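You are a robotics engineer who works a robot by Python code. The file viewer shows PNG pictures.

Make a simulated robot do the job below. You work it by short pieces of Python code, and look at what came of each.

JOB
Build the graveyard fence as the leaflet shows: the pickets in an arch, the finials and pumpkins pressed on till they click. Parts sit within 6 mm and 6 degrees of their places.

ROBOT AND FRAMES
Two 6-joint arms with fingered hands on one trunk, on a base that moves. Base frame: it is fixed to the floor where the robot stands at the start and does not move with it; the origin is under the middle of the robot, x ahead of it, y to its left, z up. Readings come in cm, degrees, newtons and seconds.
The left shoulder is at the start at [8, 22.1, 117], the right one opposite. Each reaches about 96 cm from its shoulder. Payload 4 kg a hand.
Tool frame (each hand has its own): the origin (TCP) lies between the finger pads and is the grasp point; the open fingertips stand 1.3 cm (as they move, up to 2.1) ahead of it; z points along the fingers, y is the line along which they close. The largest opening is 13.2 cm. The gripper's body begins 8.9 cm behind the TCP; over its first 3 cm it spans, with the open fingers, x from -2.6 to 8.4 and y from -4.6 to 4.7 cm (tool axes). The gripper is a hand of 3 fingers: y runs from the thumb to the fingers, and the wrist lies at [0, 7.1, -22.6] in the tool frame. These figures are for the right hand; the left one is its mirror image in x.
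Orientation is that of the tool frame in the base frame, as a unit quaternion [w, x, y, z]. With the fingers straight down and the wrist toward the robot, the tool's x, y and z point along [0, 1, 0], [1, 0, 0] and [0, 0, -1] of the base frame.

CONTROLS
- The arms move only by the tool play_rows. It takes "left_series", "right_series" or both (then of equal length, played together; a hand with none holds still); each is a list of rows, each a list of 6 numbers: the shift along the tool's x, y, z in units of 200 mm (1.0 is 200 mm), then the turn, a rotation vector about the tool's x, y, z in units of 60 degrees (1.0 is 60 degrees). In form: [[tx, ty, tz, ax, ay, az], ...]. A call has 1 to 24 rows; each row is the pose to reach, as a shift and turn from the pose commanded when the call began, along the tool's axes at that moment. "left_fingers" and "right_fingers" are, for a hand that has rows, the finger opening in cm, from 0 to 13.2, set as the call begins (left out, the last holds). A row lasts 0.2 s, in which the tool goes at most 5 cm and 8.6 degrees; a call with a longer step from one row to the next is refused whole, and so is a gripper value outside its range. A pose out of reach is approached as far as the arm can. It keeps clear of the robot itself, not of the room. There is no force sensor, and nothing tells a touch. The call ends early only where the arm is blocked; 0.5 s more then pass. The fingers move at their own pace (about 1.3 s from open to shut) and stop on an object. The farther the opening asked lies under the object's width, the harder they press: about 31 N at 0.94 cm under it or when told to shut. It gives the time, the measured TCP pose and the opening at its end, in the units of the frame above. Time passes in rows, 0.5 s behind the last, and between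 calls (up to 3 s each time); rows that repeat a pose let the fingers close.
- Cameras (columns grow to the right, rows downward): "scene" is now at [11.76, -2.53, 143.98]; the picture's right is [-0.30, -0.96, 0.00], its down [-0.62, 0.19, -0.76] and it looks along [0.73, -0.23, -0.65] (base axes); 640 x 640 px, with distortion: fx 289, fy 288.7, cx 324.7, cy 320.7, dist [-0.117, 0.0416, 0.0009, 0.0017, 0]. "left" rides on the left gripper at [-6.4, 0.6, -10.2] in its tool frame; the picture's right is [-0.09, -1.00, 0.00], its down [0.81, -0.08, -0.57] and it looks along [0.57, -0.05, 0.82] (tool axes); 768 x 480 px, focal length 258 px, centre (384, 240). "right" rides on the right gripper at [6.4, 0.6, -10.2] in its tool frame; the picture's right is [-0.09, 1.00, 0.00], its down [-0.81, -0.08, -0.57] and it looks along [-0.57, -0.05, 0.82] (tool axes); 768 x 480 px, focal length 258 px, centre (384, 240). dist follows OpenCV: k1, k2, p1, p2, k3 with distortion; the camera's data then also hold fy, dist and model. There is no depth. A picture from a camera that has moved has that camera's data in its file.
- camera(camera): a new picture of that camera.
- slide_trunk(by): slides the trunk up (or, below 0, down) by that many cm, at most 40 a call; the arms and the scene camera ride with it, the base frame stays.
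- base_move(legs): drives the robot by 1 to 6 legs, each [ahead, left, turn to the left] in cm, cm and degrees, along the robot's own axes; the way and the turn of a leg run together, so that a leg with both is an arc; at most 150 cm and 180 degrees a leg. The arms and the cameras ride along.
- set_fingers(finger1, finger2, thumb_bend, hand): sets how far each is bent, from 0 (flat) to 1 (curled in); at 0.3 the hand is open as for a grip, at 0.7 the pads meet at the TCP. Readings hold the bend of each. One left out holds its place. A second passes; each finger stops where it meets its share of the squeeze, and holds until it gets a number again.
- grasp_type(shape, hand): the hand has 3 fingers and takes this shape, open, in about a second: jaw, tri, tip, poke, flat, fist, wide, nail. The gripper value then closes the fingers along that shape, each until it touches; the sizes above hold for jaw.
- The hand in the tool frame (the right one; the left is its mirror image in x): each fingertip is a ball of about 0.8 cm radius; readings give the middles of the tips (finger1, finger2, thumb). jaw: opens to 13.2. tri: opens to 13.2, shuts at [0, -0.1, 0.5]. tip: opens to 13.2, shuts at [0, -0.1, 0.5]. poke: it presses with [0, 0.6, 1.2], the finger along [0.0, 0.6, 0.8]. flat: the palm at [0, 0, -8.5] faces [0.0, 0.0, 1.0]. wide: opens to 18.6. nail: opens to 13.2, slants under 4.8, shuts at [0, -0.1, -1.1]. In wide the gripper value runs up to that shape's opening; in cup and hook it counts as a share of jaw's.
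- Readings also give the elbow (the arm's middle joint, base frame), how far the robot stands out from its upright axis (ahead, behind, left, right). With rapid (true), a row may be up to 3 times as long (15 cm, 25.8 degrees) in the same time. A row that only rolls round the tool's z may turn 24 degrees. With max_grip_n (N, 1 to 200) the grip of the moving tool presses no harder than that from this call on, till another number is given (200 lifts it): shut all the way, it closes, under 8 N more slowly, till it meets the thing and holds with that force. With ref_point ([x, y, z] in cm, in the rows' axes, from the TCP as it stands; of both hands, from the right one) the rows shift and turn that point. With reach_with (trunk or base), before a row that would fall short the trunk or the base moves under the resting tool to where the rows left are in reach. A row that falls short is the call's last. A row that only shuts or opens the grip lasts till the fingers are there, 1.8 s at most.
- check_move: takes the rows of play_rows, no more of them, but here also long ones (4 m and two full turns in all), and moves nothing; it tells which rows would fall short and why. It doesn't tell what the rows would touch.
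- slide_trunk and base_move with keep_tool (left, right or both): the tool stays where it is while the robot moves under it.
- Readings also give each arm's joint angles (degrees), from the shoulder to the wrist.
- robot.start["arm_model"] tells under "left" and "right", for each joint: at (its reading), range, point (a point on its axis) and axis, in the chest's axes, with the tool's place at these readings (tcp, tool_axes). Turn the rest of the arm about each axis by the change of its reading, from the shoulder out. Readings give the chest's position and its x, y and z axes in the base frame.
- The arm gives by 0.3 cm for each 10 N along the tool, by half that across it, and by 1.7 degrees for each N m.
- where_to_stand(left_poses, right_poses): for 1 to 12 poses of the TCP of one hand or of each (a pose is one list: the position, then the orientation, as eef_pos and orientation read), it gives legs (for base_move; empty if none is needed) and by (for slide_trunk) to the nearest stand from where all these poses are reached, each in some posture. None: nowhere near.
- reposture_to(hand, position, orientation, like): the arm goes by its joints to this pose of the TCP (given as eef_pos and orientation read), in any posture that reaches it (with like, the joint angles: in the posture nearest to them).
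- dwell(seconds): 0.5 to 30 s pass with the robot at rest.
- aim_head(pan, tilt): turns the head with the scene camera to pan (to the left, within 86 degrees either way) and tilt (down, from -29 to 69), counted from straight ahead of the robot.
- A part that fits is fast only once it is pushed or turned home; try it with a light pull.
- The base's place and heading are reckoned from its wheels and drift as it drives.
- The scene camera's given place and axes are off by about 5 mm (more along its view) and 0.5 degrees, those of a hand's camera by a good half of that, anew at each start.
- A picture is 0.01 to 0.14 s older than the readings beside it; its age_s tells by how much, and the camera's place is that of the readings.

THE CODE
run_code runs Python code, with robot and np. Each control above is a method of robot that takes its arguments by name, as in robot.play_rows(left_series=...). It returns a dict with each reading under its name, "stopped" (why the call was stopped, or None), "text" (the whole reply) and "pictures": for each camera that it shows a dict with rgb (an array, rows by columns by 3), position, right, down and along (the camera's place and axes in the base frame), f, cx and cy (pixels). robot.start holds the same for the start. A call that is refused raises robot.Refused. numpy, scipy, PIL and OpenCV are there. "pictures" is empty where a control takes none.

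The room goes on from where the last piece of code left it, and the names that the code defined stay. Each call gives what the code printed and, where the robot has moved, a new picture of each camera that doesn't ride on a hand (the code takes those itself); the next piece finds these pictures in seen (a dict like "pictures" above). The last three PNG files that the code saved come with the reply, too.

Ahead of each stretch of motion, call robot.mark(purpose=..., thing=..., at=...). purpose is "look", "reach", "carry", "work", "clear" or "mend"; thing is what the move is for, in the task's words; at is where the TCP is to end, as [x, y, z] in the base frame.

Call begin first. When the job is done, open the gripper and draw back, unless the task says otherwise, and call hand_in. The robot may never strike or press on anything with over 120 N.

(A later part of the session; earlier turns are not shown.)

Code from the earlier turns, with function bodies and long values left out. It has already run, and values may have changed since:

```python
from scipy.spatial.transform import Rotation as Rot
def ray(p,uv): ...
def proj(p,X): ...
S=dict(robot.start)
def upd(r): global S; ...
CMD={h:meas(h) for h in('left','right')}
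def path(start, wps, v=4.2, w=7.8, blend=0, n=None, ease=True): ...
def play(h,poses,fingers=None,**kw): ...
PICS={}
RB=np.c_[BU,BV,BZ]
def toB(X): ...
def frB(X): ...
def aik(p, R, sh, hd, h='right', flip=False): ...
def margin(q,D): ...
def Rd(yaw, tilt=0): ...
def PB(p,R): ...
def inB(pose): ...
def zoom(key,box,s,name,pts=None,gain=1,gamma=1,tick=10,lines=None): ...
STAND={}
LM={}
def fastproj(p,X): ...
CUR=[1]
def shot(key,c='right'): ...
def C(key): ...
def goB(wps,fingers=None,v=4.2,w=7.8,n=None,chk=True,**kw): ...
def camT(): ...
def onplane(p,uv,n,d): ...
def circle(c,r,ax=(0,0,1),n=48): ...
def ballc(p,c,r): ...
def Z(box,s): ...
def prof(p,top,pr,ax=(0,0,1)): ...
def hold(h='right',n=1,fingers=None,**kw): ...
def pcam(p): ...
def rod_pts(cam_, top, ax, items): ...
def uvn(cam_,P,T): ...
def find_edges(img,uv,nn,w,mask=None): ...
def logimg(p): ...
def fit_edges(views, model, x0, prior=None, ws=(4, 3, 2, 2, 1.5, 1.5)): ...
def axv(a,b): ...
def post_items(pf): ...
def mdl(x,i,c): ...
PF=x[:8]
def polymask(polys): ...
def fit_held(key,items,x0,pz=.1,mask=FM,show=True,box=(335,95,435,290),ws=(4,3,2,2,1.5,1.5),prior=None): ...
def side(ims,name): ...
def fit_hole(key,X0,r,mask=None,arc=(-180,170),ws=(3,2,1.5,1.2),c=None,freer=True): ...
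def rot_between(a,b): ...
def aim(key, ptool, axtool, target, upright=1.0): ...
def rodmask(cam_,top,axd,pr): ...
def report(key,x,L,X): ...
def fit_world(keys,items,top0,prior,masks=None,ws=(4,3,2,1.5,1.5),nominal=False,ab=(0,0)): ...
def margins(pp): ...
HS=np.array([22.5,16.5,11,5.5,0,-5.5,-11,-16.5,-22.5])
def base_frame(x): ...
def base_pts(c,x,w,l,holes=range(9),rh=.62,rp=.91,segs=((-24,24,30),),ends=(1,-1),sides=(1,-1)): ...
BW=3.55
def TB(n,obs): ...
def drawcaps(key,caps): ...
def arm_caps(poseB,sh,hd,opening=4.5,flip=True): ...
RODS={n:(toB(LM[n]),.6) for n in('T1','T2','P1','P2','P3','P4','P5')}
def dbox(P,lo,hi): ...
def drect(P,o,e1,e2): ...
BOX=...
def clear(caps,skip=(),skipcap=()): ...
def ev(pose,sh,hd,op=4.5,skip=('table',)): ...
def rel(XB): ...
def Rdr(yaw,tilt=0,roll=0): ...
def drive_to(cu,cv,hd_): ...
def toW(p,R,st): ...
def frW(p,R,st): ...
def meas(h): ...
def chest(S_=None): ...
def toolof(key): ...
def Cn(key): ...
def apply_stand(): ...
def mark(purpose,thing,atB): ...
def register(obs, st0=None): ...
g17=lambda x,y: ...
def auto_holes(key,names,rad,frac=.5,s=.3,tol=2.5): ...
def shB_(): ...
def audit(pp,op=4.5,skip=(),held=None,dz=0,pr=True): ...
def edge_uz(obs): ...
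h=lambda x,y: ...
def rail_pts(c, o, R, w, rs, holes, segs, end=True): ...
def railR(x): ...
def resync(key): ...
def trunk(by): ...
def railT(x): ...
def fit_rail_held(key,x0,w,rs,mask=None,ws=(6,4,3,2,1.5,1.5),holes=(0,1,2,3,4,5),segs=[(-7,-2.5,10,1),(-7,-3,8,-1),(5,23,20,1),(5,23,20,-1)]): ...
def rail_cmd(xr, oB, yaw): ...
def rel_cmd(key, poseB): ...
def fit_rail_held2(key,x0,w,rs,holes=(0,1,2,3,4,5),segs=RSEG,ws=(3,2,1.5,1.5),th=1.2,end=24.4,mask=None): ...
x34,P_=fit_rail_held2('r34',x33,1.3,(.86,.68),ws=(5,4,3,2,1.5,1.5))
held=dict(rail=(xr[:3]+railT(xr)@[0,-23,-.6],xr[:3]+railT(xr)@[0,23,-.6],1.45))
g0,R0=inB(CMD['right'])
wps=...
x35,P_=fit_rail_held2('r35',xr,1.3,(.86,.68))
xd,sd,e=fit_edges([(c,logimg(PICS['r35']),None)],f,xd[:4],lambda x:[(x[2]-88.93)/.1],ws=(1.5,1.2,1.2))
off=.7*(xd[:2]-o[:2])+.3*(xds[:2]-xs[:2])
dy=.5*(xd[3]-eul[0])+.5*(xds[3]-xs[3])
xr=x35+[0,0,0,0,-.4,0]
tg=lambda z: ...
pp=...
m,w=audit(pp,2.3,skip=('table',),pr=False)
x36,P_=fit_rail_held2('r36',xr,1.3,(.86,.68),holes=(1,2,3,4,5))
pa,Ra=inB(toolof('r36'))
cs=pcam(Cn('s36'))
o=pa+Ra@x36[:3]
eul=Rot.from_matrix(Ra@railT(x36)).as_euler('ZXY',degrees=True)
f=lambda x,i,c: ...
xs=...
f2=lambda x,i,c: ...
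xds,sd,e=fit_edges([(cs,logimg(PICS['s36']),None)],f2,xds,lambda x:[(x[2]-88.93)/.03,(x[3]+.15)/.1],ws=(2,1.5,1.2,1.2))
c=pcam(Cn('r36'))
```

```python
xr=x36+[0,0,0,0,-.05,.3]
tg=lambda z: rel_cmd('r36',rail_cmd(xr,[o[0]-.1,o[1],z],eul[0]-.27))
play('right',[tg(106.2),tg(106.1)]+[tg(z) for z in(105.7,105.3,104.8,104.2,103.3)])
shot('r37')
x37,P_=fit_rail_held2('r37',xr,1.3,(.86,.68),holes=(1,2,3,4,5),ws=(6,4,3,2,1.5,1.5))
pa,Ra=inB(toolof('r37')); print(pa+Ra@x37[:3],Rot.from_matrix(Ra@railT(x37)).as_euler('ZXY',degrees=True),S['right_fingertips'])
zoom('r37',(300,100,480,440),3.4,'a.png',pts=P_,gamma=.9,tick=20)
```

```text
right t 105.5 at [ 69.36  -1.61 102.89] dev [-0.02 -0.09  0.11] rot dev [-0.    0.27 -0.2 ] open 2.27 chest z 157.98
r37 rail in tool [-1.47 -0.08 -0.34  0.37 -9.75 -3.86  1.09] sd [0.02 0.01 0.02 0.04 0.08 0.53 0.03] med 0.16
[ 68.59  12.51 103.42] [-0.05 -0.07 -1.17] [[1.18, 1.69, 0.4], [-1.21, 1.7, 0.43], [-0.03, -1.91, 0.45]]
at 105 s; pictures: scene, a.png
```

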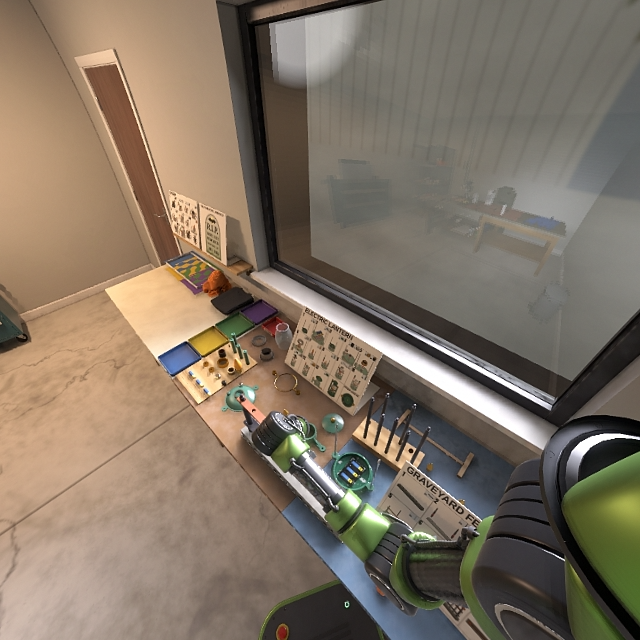

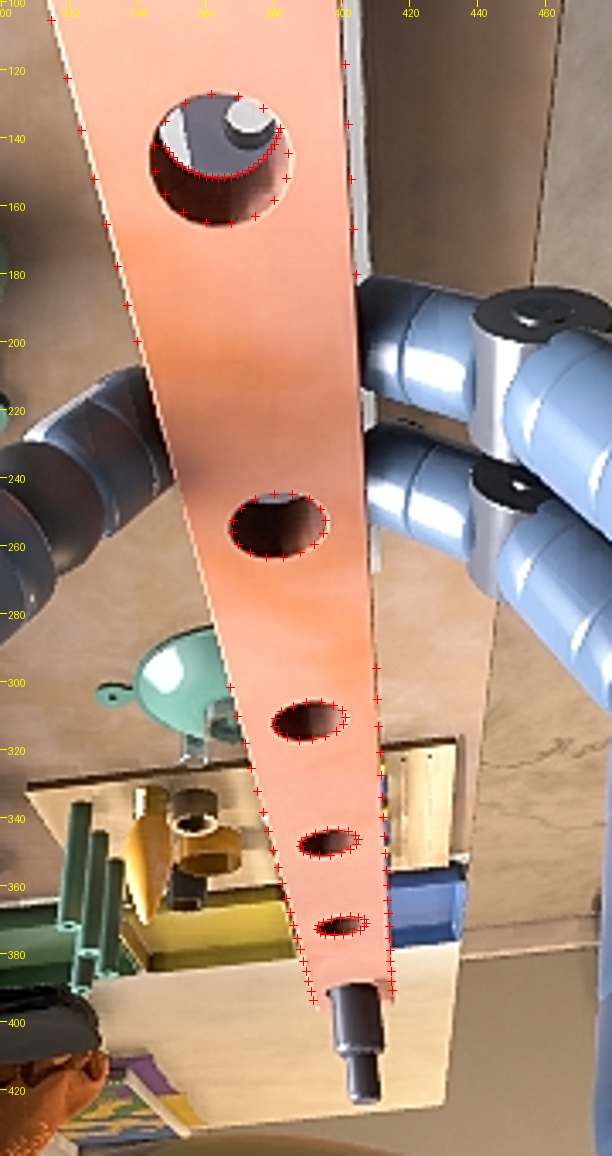

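```python
t0=CMD['right']
play('right',[(t0[0]-[0,0,d],t0[1]) for d in(1,2.4,3.6,4.35)])
shot('r38')
x38,P_=fit_rail_held2('r38',x37,1.3,(.86,.68),holes=(1,2,3,4,5),ws=(6,4,3,2,1.5,1.5))
pa,Ra=inB(toolof('r38')); print(pa+Ra@x38[:3],Rot.from_matrix(Ra@railT(x38)).as_euler('ZXY',degrees=True),S['right_fingertips'])
zoom('r38',(300,100,480,440),3.4,'a.png',pts=P_,gamma=.9,tick=20)
```

```text
right t 106.8 at [69.31 -1.39 99.07] dev [-0.07  0.13  0.64] rot dev [ 0.12 -0.07 -0.14] open 2.3 chest z 157.95
r38 rail in tool [ -1.48  -0.11  -0.4    0.38 -10.05  -2.41   1.09] sd [0.01 0.01 0.02 0.04 0.08 0.51 0.03] med 0.18
[68.57 12.4  99.54] [-0.11 -0.05  0.24] [[1.18, 1.69, 0.4], [-1.21, 1.7, 0.43], [-0.03, -1.91, 0.45]]
at 107 s; pictures: scene, a.png
```

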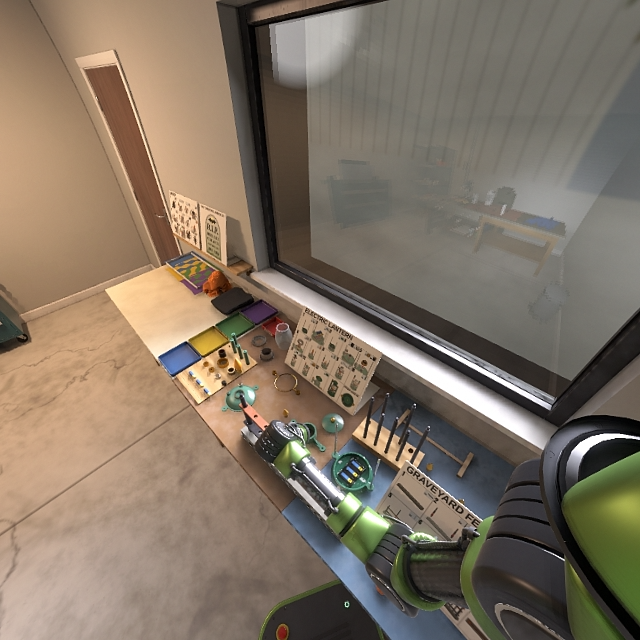

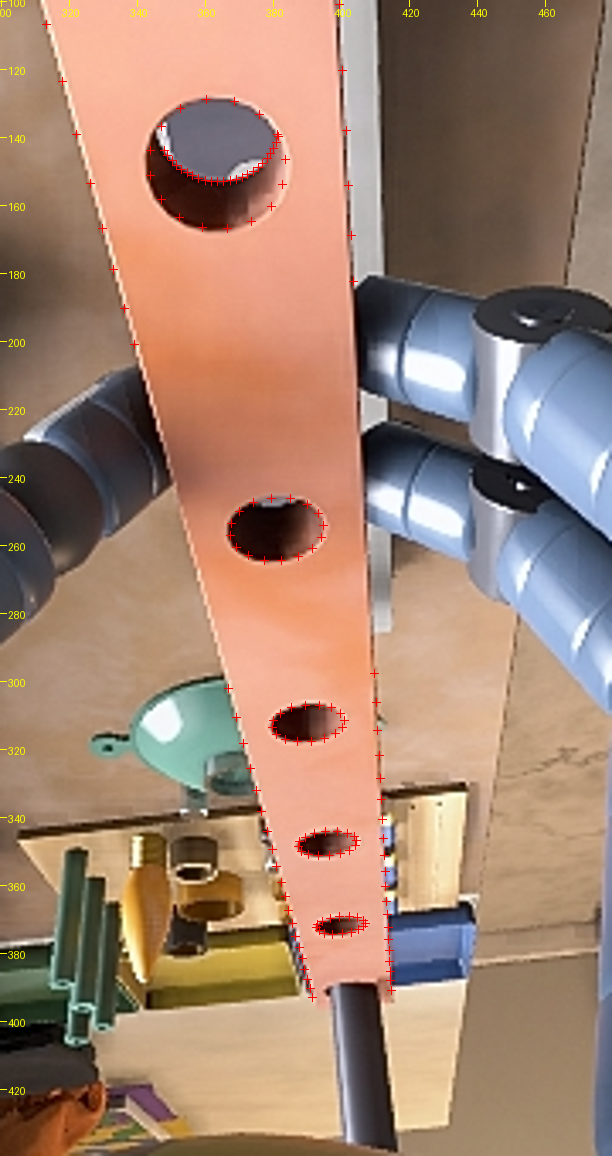

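```python
mark('clear','red upper rail',[68.5,11,110])
play('right',[(CMD['right'][0]+[0,0,.45],CMD['right'][1])]*2,fingers=4.2)
shot('r39')
BOX['rail2']=([67.2,-12,98.3],[69.9,37,99.55])
hvs=12.45+HS
LEN={1:23.4,2:25.9,3:28.4,4:30.9,5:28.4,6:25.9,7:23.4}
def mg(p,R,sh,hd=40):
    q,_,_,D=aik(np.array(p,float),R,sh,hd,flip=True); return margin(q,D)
RDC={}
def Rc(y,t):
    if (y,t) not in RDC: RDC[(y,t)]=Rd(y,t)
    return RDC[(y,t)]
res=[]
for us in range(38,66,4):
    for vs in range(-46,-14,4):
        sh=np.array([us,vs,158.]); e=[];fi=[];rk=[]
        for i in(1,3,4,5,6,7):
            e.append(max((round(float(mg((68.5,hvs[i],100.3+LEN[i]-2.3),Rc(y,-6),sh)),0),y) for y in range(-10,91,10)))
            fi.append(max((round(float(mg((68.5,hvs[i],80.7+LEN[i]-2.3),Rc(y,-6),sh)),0),y) for y in range(-20,41,20)))
        for n in('P1','P2','T2','P3'):
            t_=RODS[n][0]; rk.append(max((round(float(mg(t_-[0,0,2.3],Rc(y,-6),sh)),0),y) for y in range(-40,41,20)))
        res.append((min(min(e)[0],min(fi)[0],min(rk)[0]),(us,vs),e,fi,rk))
res.sort(key=lambda x:-x[0])
for r_ in res[:8]: print(r_[0],r_[1],'\n   entry',r_[2],'\n   final',r_[3],'\n   rack',r_[4])
print([r_ for r_ in res if r_[1]==(62,-34)])
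```

```text
right t 107.8 at [69.32 -1.36 99.1 ] dev [-0.06  0.16  0.22] rot dev [-0.01  0.28 -0.27] open 4.07 chest z 157.86
4.0 (42, -30) 
   entry [(26.0, 30), (12.0, 90), (5.0, 80), (4.0, 80), (6.0, 70), (7.0, 70)] 
   final [(13.0, 40), (35.0, 20), (29.0, 20), (27.0, 20), (28.0, 0), (34.0, 0)] 
   rack [(29.0, -20), (10.0, 40), (26.0, -20), (27.0, -20)]
4.0 (50, -34) 
   entry [(27.0, 30), (12.0, 40), (5.0, 90), (4.0, 90), (5.0, 80), (7.0, 80)] 
   final [(7.0, 40), (31.0, 20), (25.0, 20), (27.0, 20), (31.0, 20), (34.0, 20)] 
   rack [(34.0, 0), (30.0, 0), (36.0, -20), (37.0, -20)]
3.0 (46, -30) 
   entry [(25.0, 30), (11.0, 90), (4.0, 80), (3.0, 80), (4.0, 80), (7.0, 70)] 
   final [(19.0, 40), (32.0, 20), (27.0, 20), (30.0, 20), (29.0, 20), (31.0, 0)] 
   rack [(34.0, -20), (25.0, 0), (37.0, -20), (41.0, -20)]
3.0 (54, -34) 
   entry [(27.0, 40), (11.0, 50), (4.0, 90), (3.0, 90), (5.0, 50), (6.0, 90)] 
   final [(11.0, 40), (29.0, 40), (25.0, 40), (25.0, 20), (29.0, 20), (31.0, 20)] 
   rack [(35.0, 0), (36.0, -20), (32.0, -20), (34.0, 0)]
3.0 (58, -34) 
   entry [(25.0, 40), (10.0, 50), (3.0, 60), (3.0, 60), (4.0, 90), (5.0, 90)] 
   final [(14.0, 40), (32.0, 40), (28.0, 40), (29.0, 40), (28.0, 40), (30.0, 20)] 
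   rack [(32.0, 0), (34.0, 0), (29.0, -20), (36.0, 0)]
2.0 (38, -26) 
   entry [(24.0, 20), (11.0, 80), (5.0, 70), (4.0, 70), (5.0, 60), (8.0, 60)] 
   final [(19.0, 40), (29.0, 20), (24.0, 20), (27.0, 0), (32.0, 0), (32.0, 0)] 
   rack [(23.0, 0), (2.0, 40), (17.0, 40), (20.0, 0)]
2.0 (38, -22) 
   entry [(20.0, 90), (9.0, 30), (2.0, 30), (3.0, 60), (5.0, 20), (8.0, 10)] 
   final [(33.0, 20), (27.0, 0), (23.0, 0), (27.0, 0), (32.0, 0), (31.0, -20)] 
   rack [(32.0, -20), (8.0, 40), (21.0, 40), (27.0, -20)]
2.0 (42, -26) 
   entry [(23.0, 30), (9.0, 30), (2.0, 80), (3.0, 70), (4.0, 70), (7.0, 60)] 
   final [(25.0, 20), (32.0, 20), (27.0, 20), (24.0, 20), (29.0, 0), (33.0, 0)] 
   rack [(37.0, -20), (18.0, 0), (32.0, -20), (35.0, -20)]
[(2.0, (62, -34), [(24.0, 50), (10.0, 60), (2.0, 60), (2.0, 60), (3.0, 60), (3.0, 60)], [(15.0, 40), (32.0, 40), (26.0, 40), (28.0, 40), (31.0, 40), (27.0, 40)], [(29.0, 0), (36.0, 0), (26.0, -20), (36.0, 0)])]
at 108 s; pictures: scene
```

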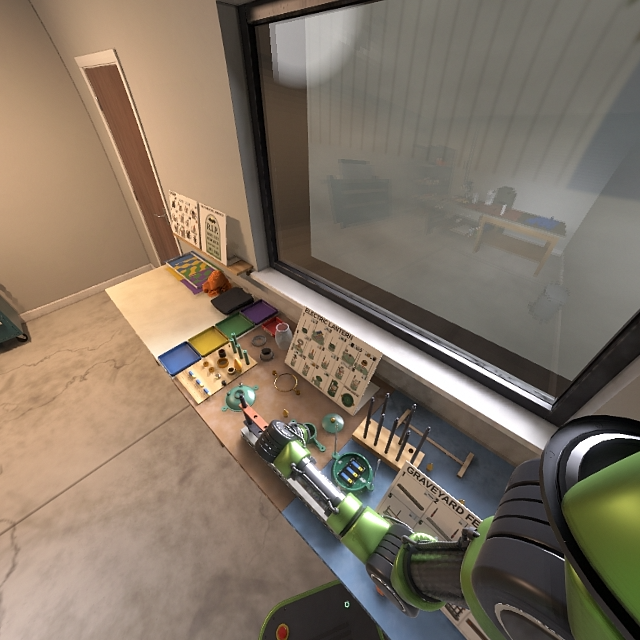

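```python
def pk_items(pf,L,tip=True,dmax=None):
    r0,d1,r1=pf; dm=dmax or L
    it=[('arc',.1,r0,110,250,9),('sil',.35,.9,r0,1,3),('sil',.35,.9,r0,-1,3),('arc',d1,r1,-70,70,9),('sil',d1+.3,10,r1,1,12),('sil',d1+.3,10,r1,-1,12),('sil',10.5,dm-.5,r1,1,16),('sil',10.5,dm-.5,r1,-1,16)]
    if tip: it.append(('arc',dm,r1,-70,70,12))
    return it
VV=[('r6','P2'),('r7','P2'),('r15','T1'),('r15','P5')]
V=[(pcam(C(k)),logimg(PICS[k]),None) for k,n in VV]
def mdl(x,i,c): t_=LM[VV[i][1]]; return rod_pts(c,t_+x[3+3*i:6+3*i],[0,0,1],pk_items(x[:3],t_[2]-83.6))
x,sd,e=fit_edges(V,mdl,np.r_[.39,1.4,.6,np.zeros(12)],lambda x:x[3:]/.08,ws=(3,2,1.5,1.5)); print(x,sd,e); PKF=x[:3]
zoom('r7',(275,70,375,190),7,'a.png',pts=fastproj(V[1][0],mdl(x,1,V[1][0])[0]),gamma=.7)
def best_yaw(p,tilt,lo=-40,hi=70,want=9):
    sh,hd=shB_(); o=[]
    for y in range(lo,hi+1,2):
        q,_,_,D=aik(np.array(p,float),Rd(y,tilt),sh,hd,flip=True)
        if q[6]<0: o.append((min(margin(q,D),want),y))
    return max(o)[::-1]
for n in('T1','T2','P1','P2','P3','P4','P5'): print(n,RODS[n][0],best_yaw(RODS[n][0]-[0,0,2.3],-5))
for i in range(1,8): print(i,best_yaw((68.5,hvs[i],100.6+LEN[i]-2.3),-5),best_yaw((68.5,hvs[i],80.7+LEN[i]-2.3),-5))
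```

```text
[ 0.38  1.3   0.58 -0.11  0.03  0.63 -0.04 -0.03  0.29 -0.05 -0.05 -0.02 -0.06 -0.12  0.34] [0.01 0.04 0.01 0.04 0.01 0.15 0.03 0.   0.06 0.02 0.02 0.08 0.02 0.06 0.15] 0.14216382826699242
T1 [ 96.46 -16.32 111.52] (10, 9)
T2 [102.01  -9.04 109.03] (16, 9)
P1 [ 95.31   1.99 109.06] (32, 9)
P2 [101.47   0.03 106.48] (26, 9)
P3 [ 95.72  -2.64 104.07] (28, 9)
P4 [ 95.88  -7.27 106.47] (24, 9)
P5 [ 96.19 -11.74 104.16] (18, 9)
1 (66, 9) (70, 9)
2 (64, 9) (68, 9)
3 (60, 9) (66, 9)
4 (64, np.float64(3.4329717291557813)) (66, 9)
5 (64, np.float64(2.820427942289996)) (64, 9)
6 (62, np.float64(3.765405421119013)) (64, 9)
7 (48, np.float64(4.0636369752840835)) (64, 9)
at 108 s; pictures: a.png
```

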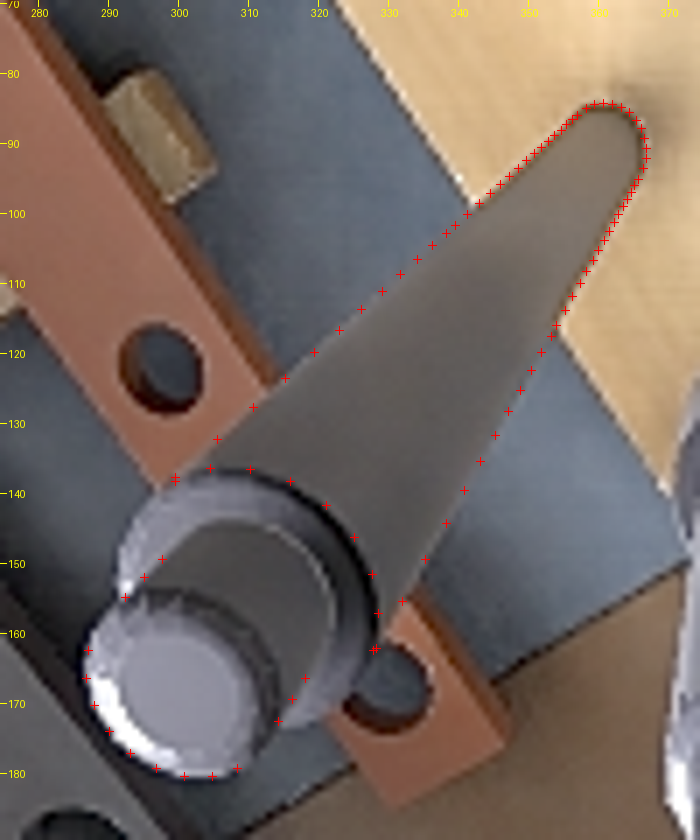

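```python
PKF=[.39,1.35,.6]
RODS['postL']=(np.array([68.55,34.95,106.3]),.8);RODS['postR']=(np.array([68.5,-10.05,106.3]),.8)
GP=np.array([-.1,.3,.42])   # where the rod's axis sits between the tips
def grasp_pose(top,yaw,tilt=-5,depth=2.8):
    R=Rd(yaw,tilt); return np.array([top[0],top[1],top[2]-depth])-R@GP,R
name='T1'; gT,Rg=grasp_pose(RODS[name][0],8)
g0,R0=inB(CMD['right'])
pp=path(CMD['right'],[PB(g0+[0,0,6],R0),PB(np.array([73,7,114.]),Rdr(4,-2,5)),PB(np.array([88,-9,120.5]),Rd(8,-2)),PB(gT+[0,0,7.2],Rg)],v=4.4)
m,w=audit(pp,3.8,skip=('table','rail2'),pr=False); assert m>3 and w[0]>1.5
mark('reach','tallest picket',gT)
play('right',pp,fingers=3.6)
shot('r40'); shot('s40','scene')
def see_in_rack(key,name):
    t_=RODS[name][0]
    x,P_=fit_world([key],pk_items(PKF,t_[2]-83.6),t_,lambda x:[(x[2]-t_[2])/.05,x[3]/.5,x[4]/.5],nominal=True,ws=(5,3,2,1.5,1.5))
    return x,zoom(key,(320,70,450,220),5,None,pts=P_[0],gamma=.8)
xk,I=see_in_rack('r40',name); side([I],'a.png')
zoom('s40',(210,370,410,570),4.5,'b.png')
```

```text
rows 13 min margin 6.6 worst (3.9, 'T1', 'thc')
right t 111.9 at [ 92.24 -33.58 116.25] dev [-0.08 -0.17 -0.07] rot dev [ 0.17 -0.06 -0.42] open 3.59 chest z 157.97
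['r40'] top [ 96.27 -16.23 111.53] lean u,v [-0.23  0.31] sd [0.02 0.03 0.05 0.06 0.09] med 0.20
at 112 s; pictures: scene, a.png, b.png
```

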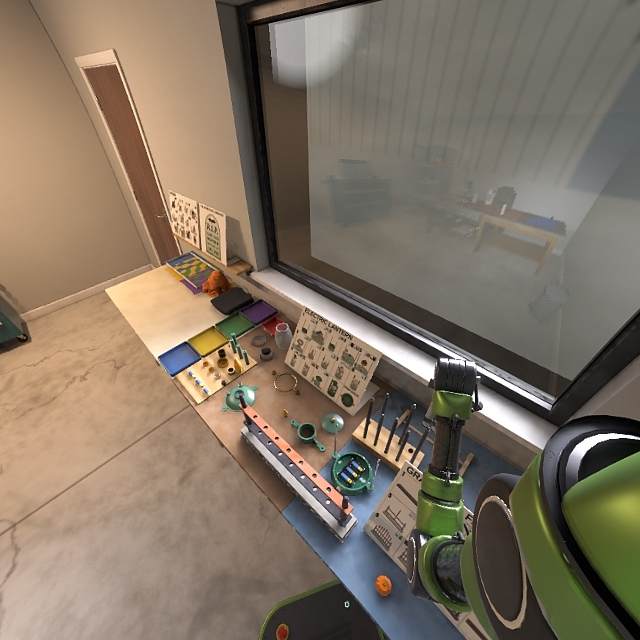

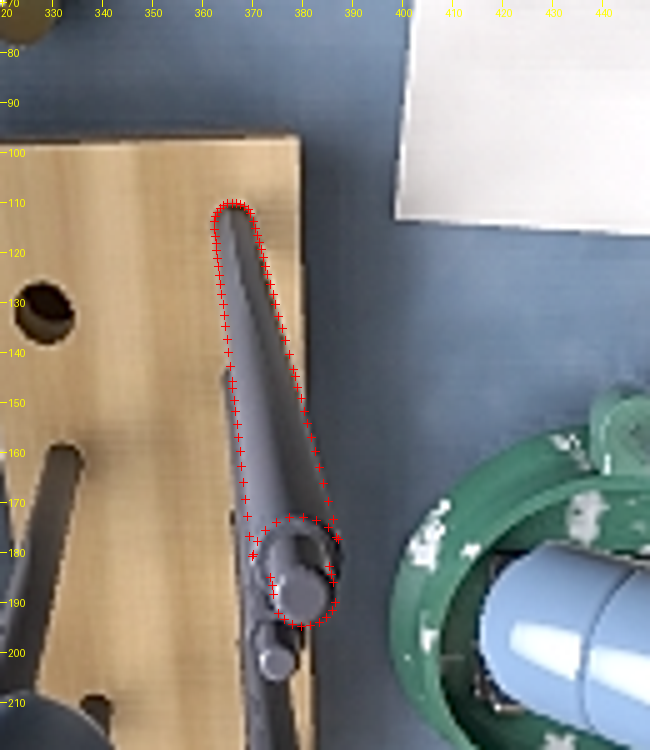

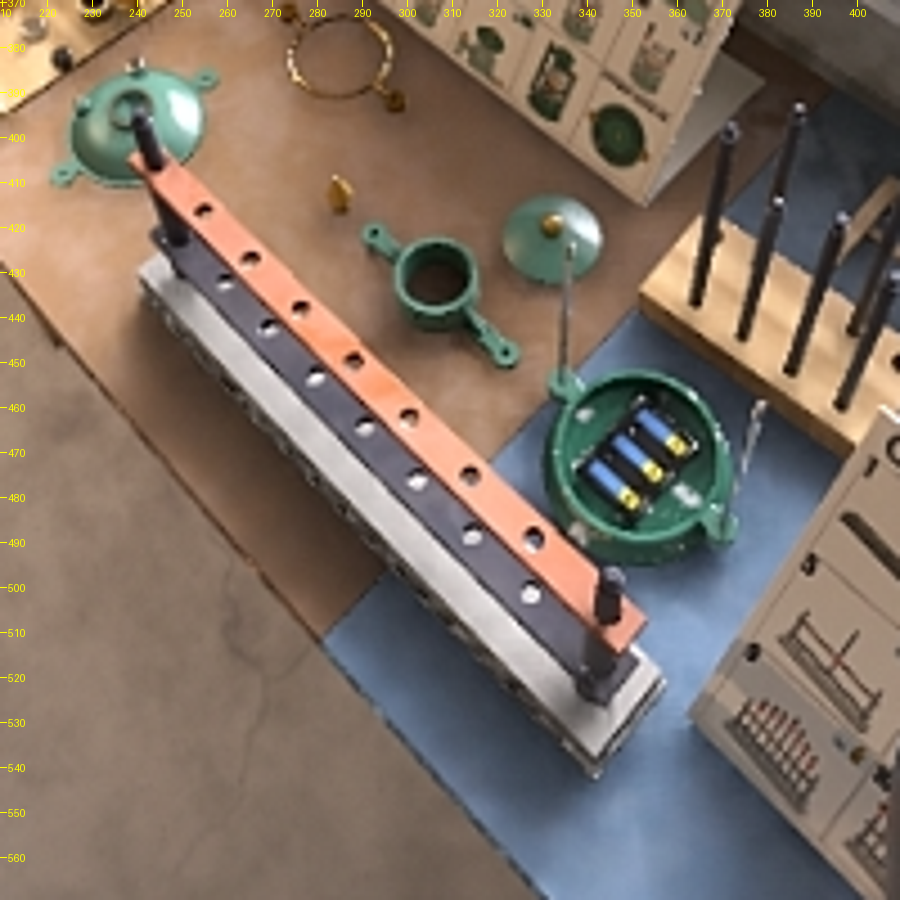

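```python
gT,Rg=grasp_pose(xk[:3],8); t=rel_cmd('r40',(gT,Rg))
play('right',path(CMD['right'],[t],n=3))
hold(fingers=0); print(S['right_fingertips'],S['right_bend'])
shot('r41')
FM2=polymask([[(374,188),(386,177),(420,181),(470,182),(470,235),(420,228),(388,221),(374,207)],[(300,230),(352,203),(370,204),(380,214),(380,236),(340,268),(300,265)],[(396,224),(470,230),(470,280),(400,268)]])
xh,I=fit_held('r41',pk_items(PKF,xk[2]-83.6),[-.15,.55,-2.4,0,-5],mask=FM2); side([I],'a.png')
```

```text
right t 112.9 at [ 92.17 -33.22 109.28] dev [-0.14  0.    0.1 ] rot dev [ 0.02  0.06 -0.46] open 3.59 chest z 157.97
right t 115.2 at [ 92.14 -33.23 109.25] dev [-0.17 -0.01  0.07] rot dev [ 0.09 -0.02 -0.62] open 0.24 chest z 157.97
[[1.2, 1.2, 0.41], [-1.21, 0.1, 0.16], [0.02, -0.47, 0.27]] [0.68, 0.74, 0.74]
r41 top in tool [-0.25  0.95 -2.46] tilt x,y [ 0.91 -6.04] sd [0.11 0.02 0.15 0.2  0.06] med 0.18
at 115 s; pictures: scene, a.png
```

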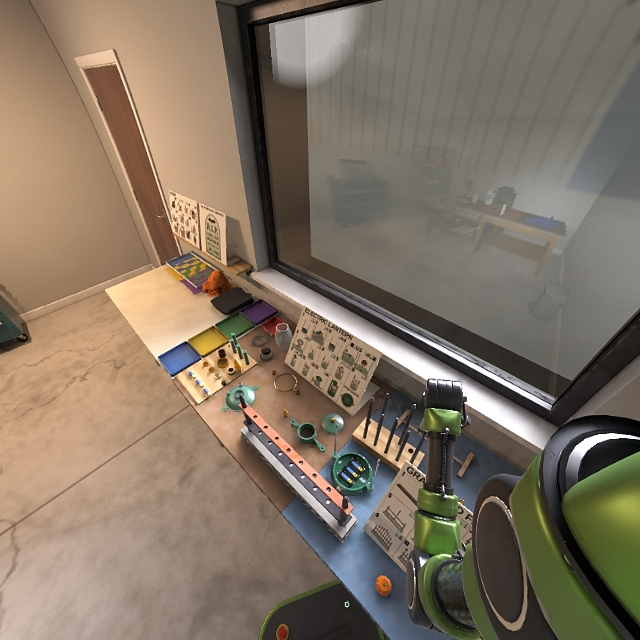

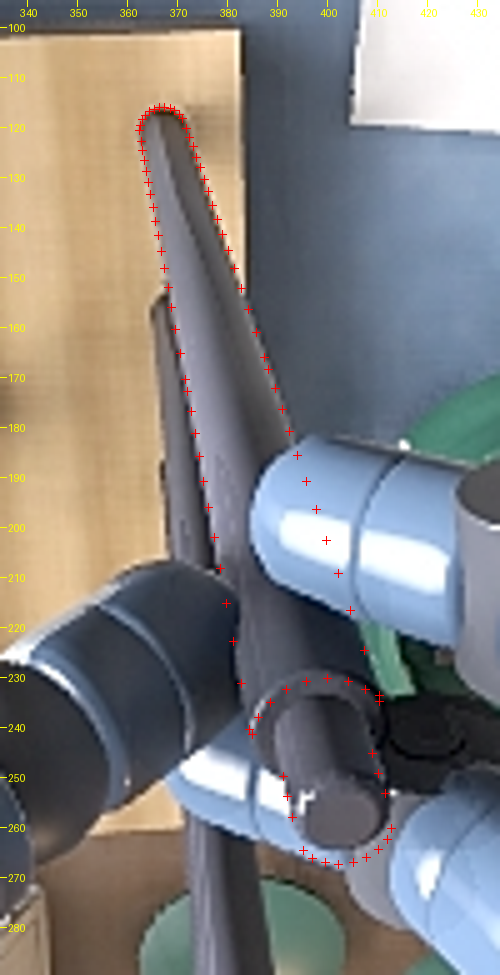

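```python
mark('mend','tallest picket',gT)
hold(fingers=2.2)
shot('r42')
xo,I0=fit_held('r42',pk_items(PKF,xk[2]-83.6),[-.1,.6,-2.35,0,-5],mask=None)
hold(fingers=0,max_grip_n=7); print(S['right_fingertips'],S['right_bend'])
shot('r43')
xh,I=fit_held('r43',pk_items(PKF,xk[2]-83.6),xo,mask=FM2); side([I0,I],'a.png')
```

```text
right t 116.6 at [ 92.17 -33.24 109.27] dev [-0.14 -0.02  0.09] rot dev [ 0.17 -0.11 -0.63] open 2.44 chest z 157.97
r42 top in tool [ 0.04  0.62 -2.35] tilt x,y [ 0.25 -5.3 ] sd [0.05 0.01 0.07 0.12 0.05] med 0.19
right t 119.0 at [ 92.16 -33.22 109.25] dev [-0.15  0.    0.07] rot dev [ 0.17 -0.11 -0.63] open 0.21 chest z 157.97
[[1.22, 1.09, 0.53], [-1.19, 0.67, 0.41], [0.01, -0.81, 0.44]] [0.68, 0.71, 0.71]
r43 top in tool [-0.27  0.69 -2.36] tilt x,y [ 0.94 -5.53] sd [0.07 0.01 0.09 0.13 0.05] med 0.16
at 119 s; pictures: scene, a.png
```

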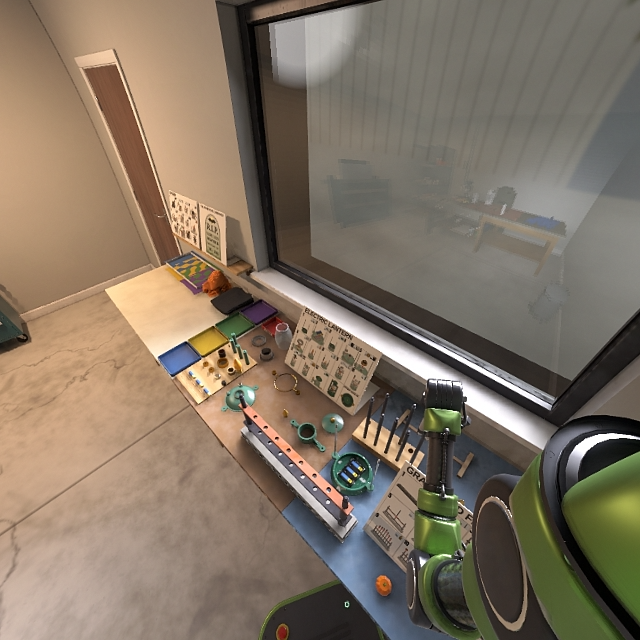

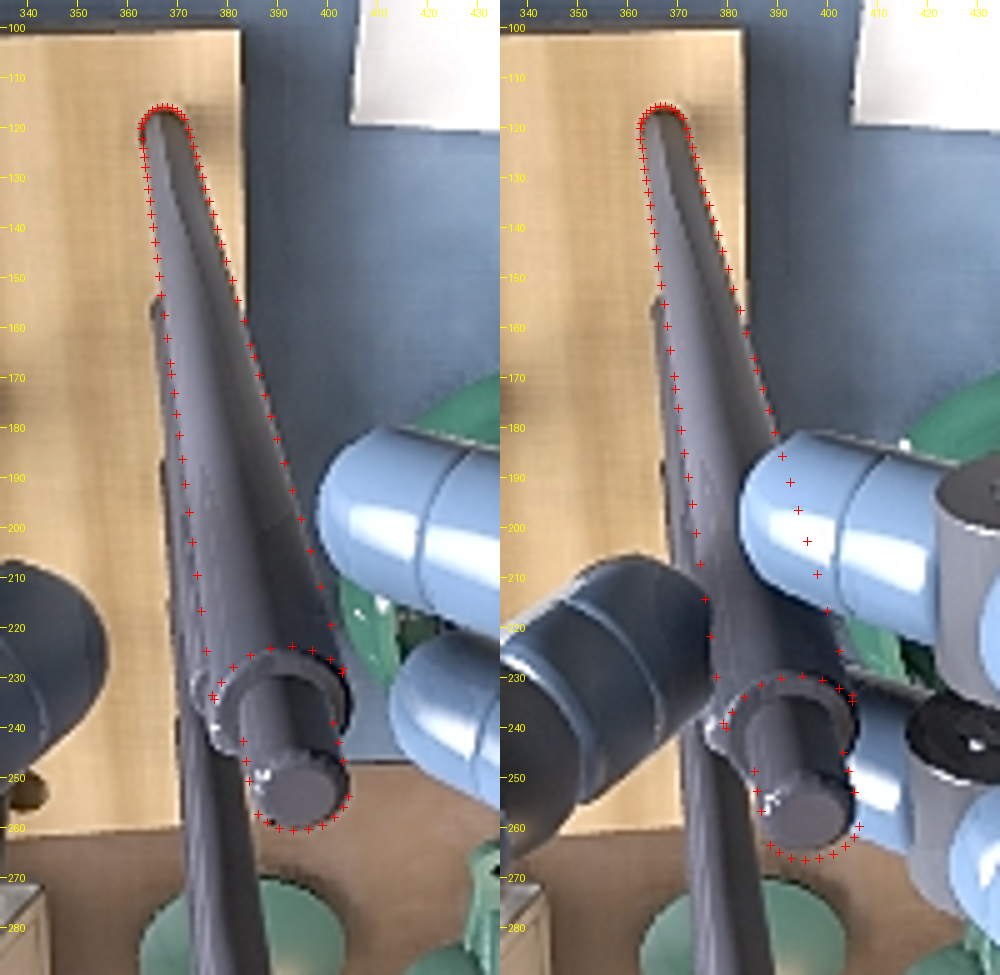

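```python
mark('carry','tallest picket',[68.5,12.45,109.3])
g0,R0=inB(CMD['right'])
play('right',[PB(g0+[0,0,z],R0) for z in(.7,2,3.8,5)])
shot('r44'); print(S['right_fingertips'])
def pk_free(L): return pk_items(PKF,L)
xh2,I=fit_held('r44',pk_items(PKF,30.9,tip=False),xh,mask=FM2,ws=(7,5,3,2,1.5,1.5)); side([I,zoom('r44',(345,95,395,145),12,None)],'a.png')
```

```text
right t 120.3 at [ 92.19 -33.26 114.33] dev [-0.12 -0.04  0.15] rot dev [ 0.09 -0.18 -0.46] open 0.18 chest z 157.97
[[1.22, 1.01, 0.51], [-1.22, 0.54, 0.41], [0.01, -0.81, 0.44]]
r44 top in tool [-0.22  0.56 -2.37] tilt x,y [-9.56 -3.45] sd [0.07 0.02 0.1  0.58 0.09] med 0.23
at 120 s; pictures: scene, a.png
```

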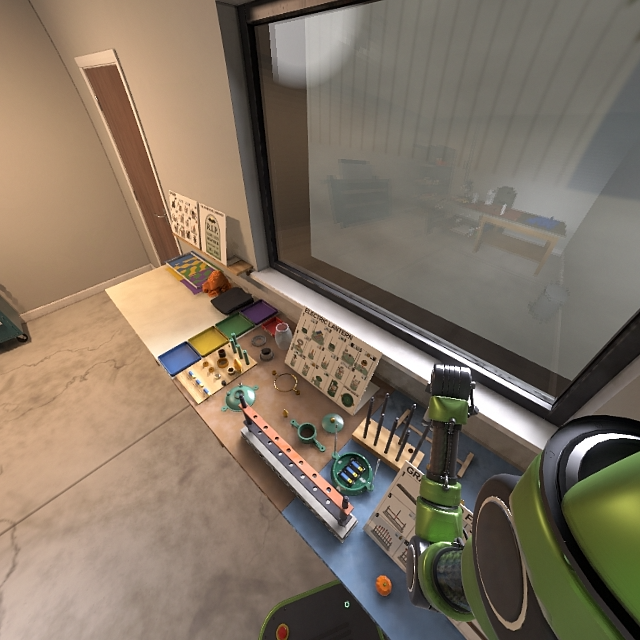

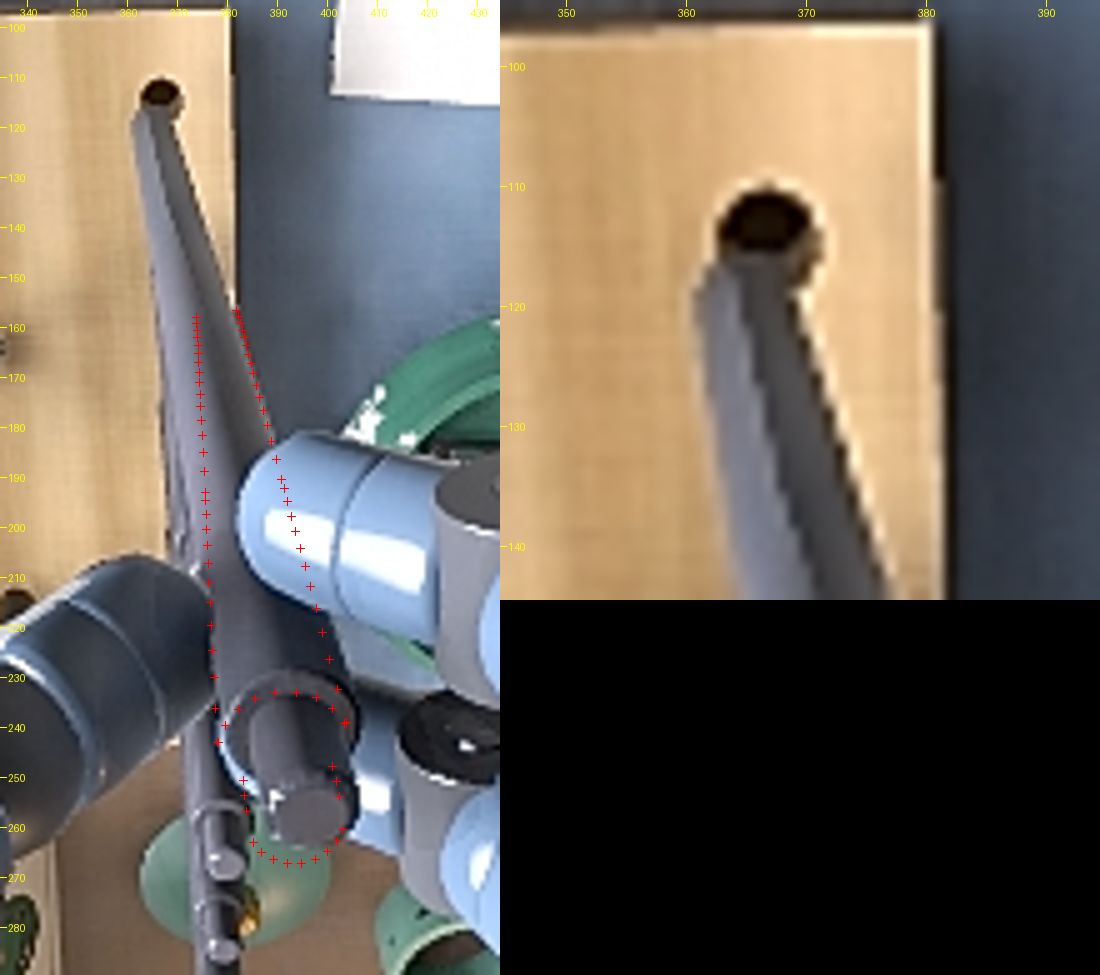

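```python
r=upd(robot.camera(camera='right')); print(r.keys()); print(S['t'],S['right_fingertips'],S['right_bend'])
PICS['r45']=r['pictures']['right']; STAND['r45']=CUR[0]; PICS['r45']['cmd']=CMD['right']
side([zoom('r43',(350,170,430,280),6,None),zoom('r44',(350,170,430,280),6,None),zoom('r45',(350,170,430,280),6,None)],'a.png')
```

```text
dict_keys(['stopped', 'text', 'taken', 'pictures'])
120.3 [[1.22, 1.01, 0.51], [-1.22, 0.54, 0.41], [0.01, -0.81, 0.44]] [0.69, 0.71, 0.71]
at 120 s; pictures: a.png
```

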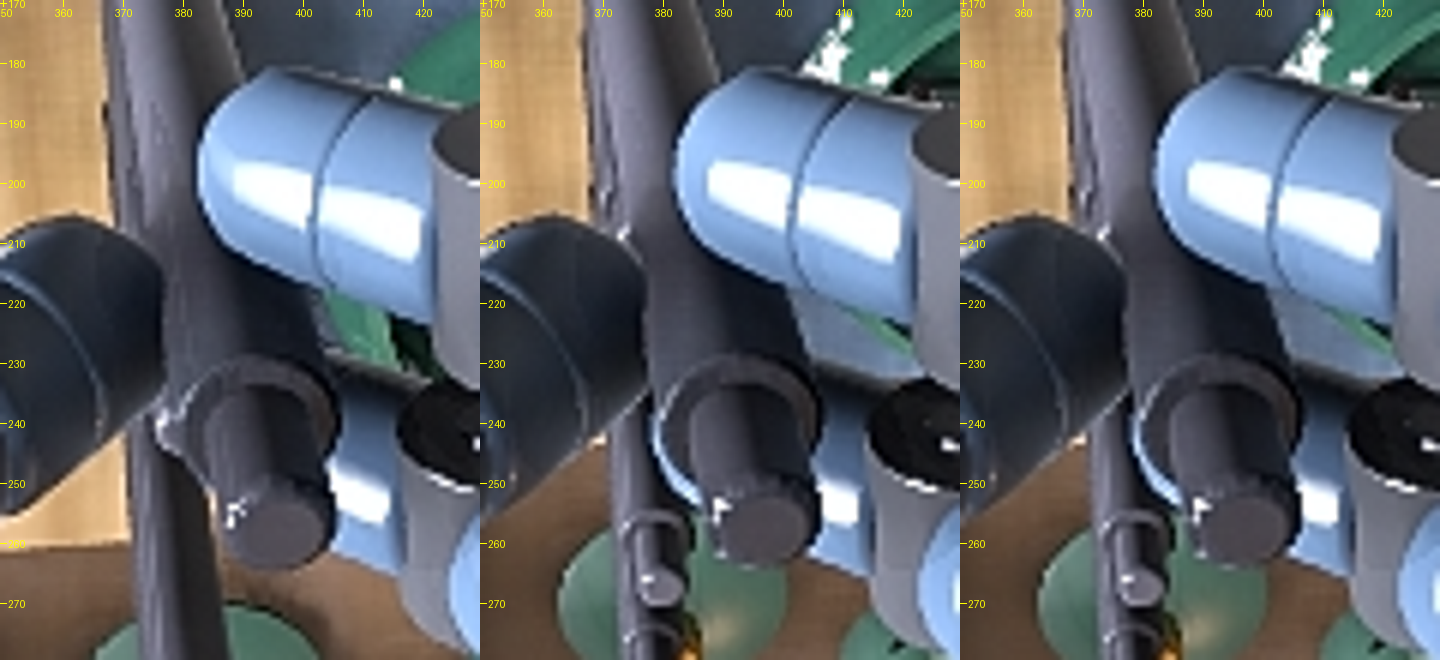

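```python
def fit_pk(key,L,x0,tipuv=None,mask=None,topz=None):
    ct=pcam(camT()); x0=np.array(x0,float)
    if tipuv is not None:
        d=ray(ct,tipuv); o=ct['position']; b=d@(o-x0[:3]); s=-b+np.sqrt(b*b-((o-x0[:3])@(o-x0[:3])-L*L)); a=o+d*s-x0[:3]
        x0[3:]=np.degrees(np.arctan(a[:2]/a[2]))
    it=[('arc',.12,.38,110,250,9),('sil',.35,.9,.39,1,3),('sil',.35,.9,.39,-1,3),('arc',1.35,.6,-70,70,9),('sil',5,10,.6,1,6),('sil',5,10,.6,-1,6),('sil',10.5,L-.5,.6,1,18),('sil',10.5,L-.5,.6,-1,18),('arc',L-.1,.58,-70,70,12)]
    z0=x0[2] if topz is None else topz
    def pr(x):
        a=axv(x[3],x[4]); g=x[:3]+a*(.42-x[2])/a[2]; return [(x[2]-z0)/.1,g[0]/.08]
    return fit_held(key,it,x0,mask=FM2 if mask is None else mask|FM2,ws=(2.5,2,1.5,1.2,1.2),prior=pr)
xh,I=fit_pk('r44',30.9,[-.05,.66,-2.35,0,-5.5],tipuv=(365,120)); side([I],'a.png')
def tip_pose(x,L,tipB,yaw,extra=0):
    # tool pose (bench) with the rod upright (leaned by extra toward positive tilt) and its tip at tipB
    a=axv(*x[3:]); R=Rd(yaw,0)@rot_between(a,np.array([0,0,1.]))
    if extra: R=Rd(yaw,extra)@Rd(yaw,0).T@R
    return np.array(tipB,float)-R@(x[:3]+a*L),R
def rod_held(x,L): a=axv(*x[3:]); return dict(rod=(x[:3]+a*4,x[:3]+a*L*.55,.6),rod2=(x[:3]+a*L*.55,x[:3]+a*(L-.6),.6))
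def visible(XB,poseB):
    sh,hd=shB_(); caps,q,D=arm_caps(poseB,sh,hd,.3); o=toB(Cn('s40')['position']); P=np.linspace(o,XB,120)[:-3]; best=99
    for k,(a,b,r) in list(caps.items())+[('shoulder',(sh,sh+[0,0,8],8))]:
        t=np.clip((P-a)@(b-a)/((b-a)@(b-a)),0,1); best=min(best,(np.linalg.norm(P-a-np.outer(t,b-a),axis=1)-r).min())
    return round(float(best),1)
del RODS['T1']; L=30.9
g0,R0=inB(CMD['right'])
wps=[tip_pose(xh,L,[92.5,-13,90],12),tip_pose(xh,L,[88.5,-6.5,94],20,2),tip_pose(xh,L,[82.5,-2,97.5],34,3),tip_pose(xh,L,[75.5,4.5,101.5],52,3),tip_pose(xh,L,[68.5,12.45,101.8],62,1)]
pp=path(CMD['right'],[PB(*w) for w in wps],v=3.5)
audit(pp,.3,skip=('table',),held=rod_held(xh,L))
a=axv(*xh[3:]); print([visible(inB(x)[0]+inB(x)[1]@(xh[:3]+a*L),inB(x)) for x in pp])
```

```text
r44 top in tool [-0.07  0.69 -2.41] tilt x,y [-0.13 -5.91] sd [0.11 0.02 0.14 0.19 0.06] med 0.16
0 [ 95.75 -15.46 115.41] m 11 D 39.1 [  27.  127.  -14.  -95. -161.] [(2.5, 'P5', 'rod2'), (3.3, 'rack', 'rod2')]
1 [ 93.74 -13.77 117.64] m 11 D 37.5 [  23.  130.  -15. -100. -161.] [(2.2, 'P5', 'rod2'), (5.5, 'lantern', 'rod2')]
2 [ 91.83 -11.68 119.45] m 12 D 36.4 [  18.  132.  -16. -103. -160.] [(3.4, 'P5', 'rod2'), (4.9, 'P4', 'rod2')]
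3 [ 90.    -9.12 120.98] m 9 D 35.9 [  13.  133.  -18. -106. -160.] [(4.8, 'P4', 'rod2'), (5.5, 'P5', 'rod2')]
4 [ 88.    -6.76 122.43] m 7 D 35.5 [   8.  133.  -19. -108. -159.] [(5.5, 'lanR', 'rod2'), (6.2, 'P4', 'rod2')]
5 [ 85.5   -5.   123.89] m 5 D 34.5 [   3.  135.  -19. -110. -161.] [(5.3, 'lanR', 'rod2'), (8.6, 'P3', 'rod2')]
6 [ 82.75  -3.41 125.32] m 3 D 33.7 [  -2.  137.  -19. -112. -163.] [(6.4, 'lanR', 'rod2'), (7.5, 'lanL', 'rod2')]
7 [ 80.26  -1.53 126.83] m 1 D 33.5 [  -6.  137.  -19. -114. -164.] [(5.8, 'lanL', 'rod2'), (8.6, 'lanR', 'rod2')]
8 [ 77.91   0.54 128.54] m -2 D 33.9 [ -10.  136.  -18. -117. -166.] [(5.2, 'lanL', 'rod2'), (8.2, 'rail2', 'rod2')]
9 [ 75.66   2.79 129.76] m -3 D 34.8 [ -14.  135.  -17. -118. -168.] [(6.0, 'lanL', 'rod2'), (6.2, 'rail2', 'rod2')]
10 [ 73.53   5.25 130.03] m -2 D 36.6 [ -18.  131.  -16. -117. -168.] [(4.3, 'rail2', 'rod2'), (8.0, 'lanL', 'rod2')]
11 [ 71.47   7.94 130.16] m -1 D 38.9 [ -21.  127.  -16. -116. -167.] [(2.7, 'rail2', 'rod2'), (10.6, 'lanL', 'rod2')]
12 [ 69.49  10.84 130.22] m 1 D 41.6 [ -24.  122.  -15. -114. -167.] [(2.2, 'rail2', 'rod2'), (12.8, 'rail1', 'rod2')]
13 [ 68.54  12.36 130.23] m 2 D 43.1 [ -25.  119.  -14. -113. -167.] [(2.2, 'rail2', 'rod2'), (12.8, 'rail1', 'rod2')]
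rows 14 min margin -2.7 worst (2.2, 'P5', 'rod2')
[2.7, 2.5, 2.5, 2.4, 2.2, 2.3, 2.2, 2.0, 1.6, 1.4, 1.3, 1.1, 1.0, 0.9]
at 120 s; pictures: a.png
```

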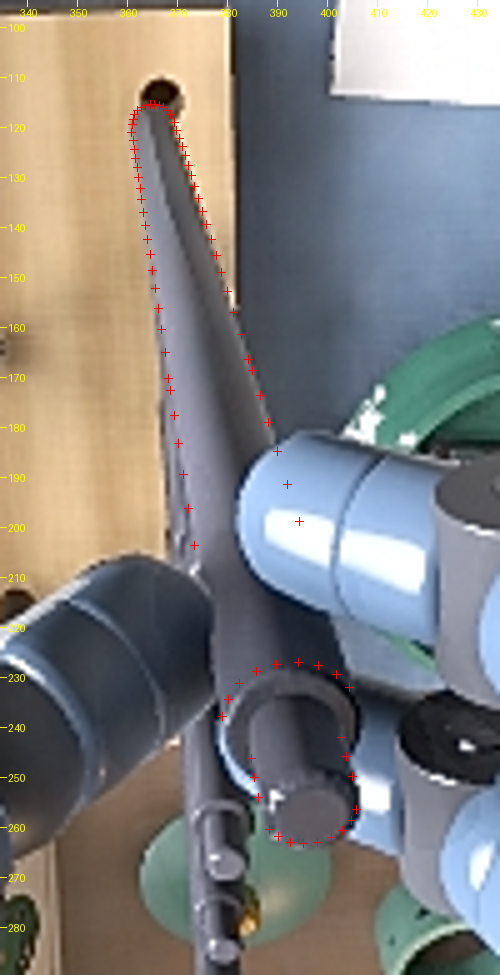

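```python
def fit_pk(key,L,x0,tipuv=None,mask=None,topz=None):
    ct=pcam(camT()); x0=np.array(x0,float)
    if tipuv is not None:
        d=ray(ct,tipuv); o=ct['position']; b=d@(o-x0[:3]); s=-b+np.sqrt(b*b-((o-x0[:3])@(o-x0[:3])-L*L)); a=o+d*s-x0[:3]
        x0[3:]=np.degrees(np.arctan(a[:2]/a[2]))
    it=[('arc',.1,.39,110,250,9),('sil',.35,.9,.39,1,3),('sil',.35,.9,.39,-1,3),('arc',1.22,.6,-70,70,9),('sil',5,10,.6,1,6),('sil',5,10,.6,-1,6),('sil',10.5,L-.5,.6,1,18),('sil',10.5,L-.5,.6,-1,18),('arc',L-.1,.58,-70,70,12)]
    z0=x0[2] if topz is None else topz
    def pr(x):
        a=axv(x[3],x[4]); g=x[:3]+a*(.42-x[2])/a[2]; return [(x[2]-z0)/.07,g[0]/.08]
    return fit_held(key,it,x0,mask=FM2 if mask is None else mask|FM2,ws=(2.5,2,1.5,1.2,1.2),prior=pr)
xh,I=fit_pk('r44',L,xh,topz=-2.33)
wps=[tip_pose(xh,L,[92.3,-13.3,89.5],12),tip_pose(xh,L,[88.8,-6.5,93],20,2),tip_pose(xh,L,[84,-1.5,96],32,5),tip_pose(xh,L,[78,4.5,99],48,7),tip_pose(xh,L,[73,10,101.5],58,5),tip_pose(xh,L,[68.5,12.45,101.7],61,1.5)]
pp=path(CMD['right'],[PB(*w) for w in wps],v=3.3)
m,w=audit(pp,.3,skip=('table',),held=rod_held(xh,L),pr=False); assert m>1.5 and w[0]>1.5
play('right',pp)
shot('r46'); shot('s46','scene'); print(S['right_fingertips'])
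zoom('r46',(300,60,460,290),5,'a.png',pts=proj(Cn('r46'),frB([[68.5,v,99.5] for v in hvs])))
zoom('s46',(230,380,350,500),7,'b.png')
```

```text
r44 top in tool [-0.08  0.69 -2.35] tilt x,y [-0.12 -5.93] sd [0.06 0.02 0.08 0.12 0.06] med 0.18
rows 15 min margin 1.9 worst (2.1, 'rail2', 'rod2')
right t 123.9 at [ 69.39  -0.21 130.41] dev [-0.11  0.08  0.22] rot dev [-0.    0.04 -0.19] open 0.18 chest z 157.98
[[1.22, 1.01, 0.51], [-1.22, 0.54, 0.41], [-0.01, -0.74, 0.44]]
at 124 s; pictures: scene, a.png, b.png
```

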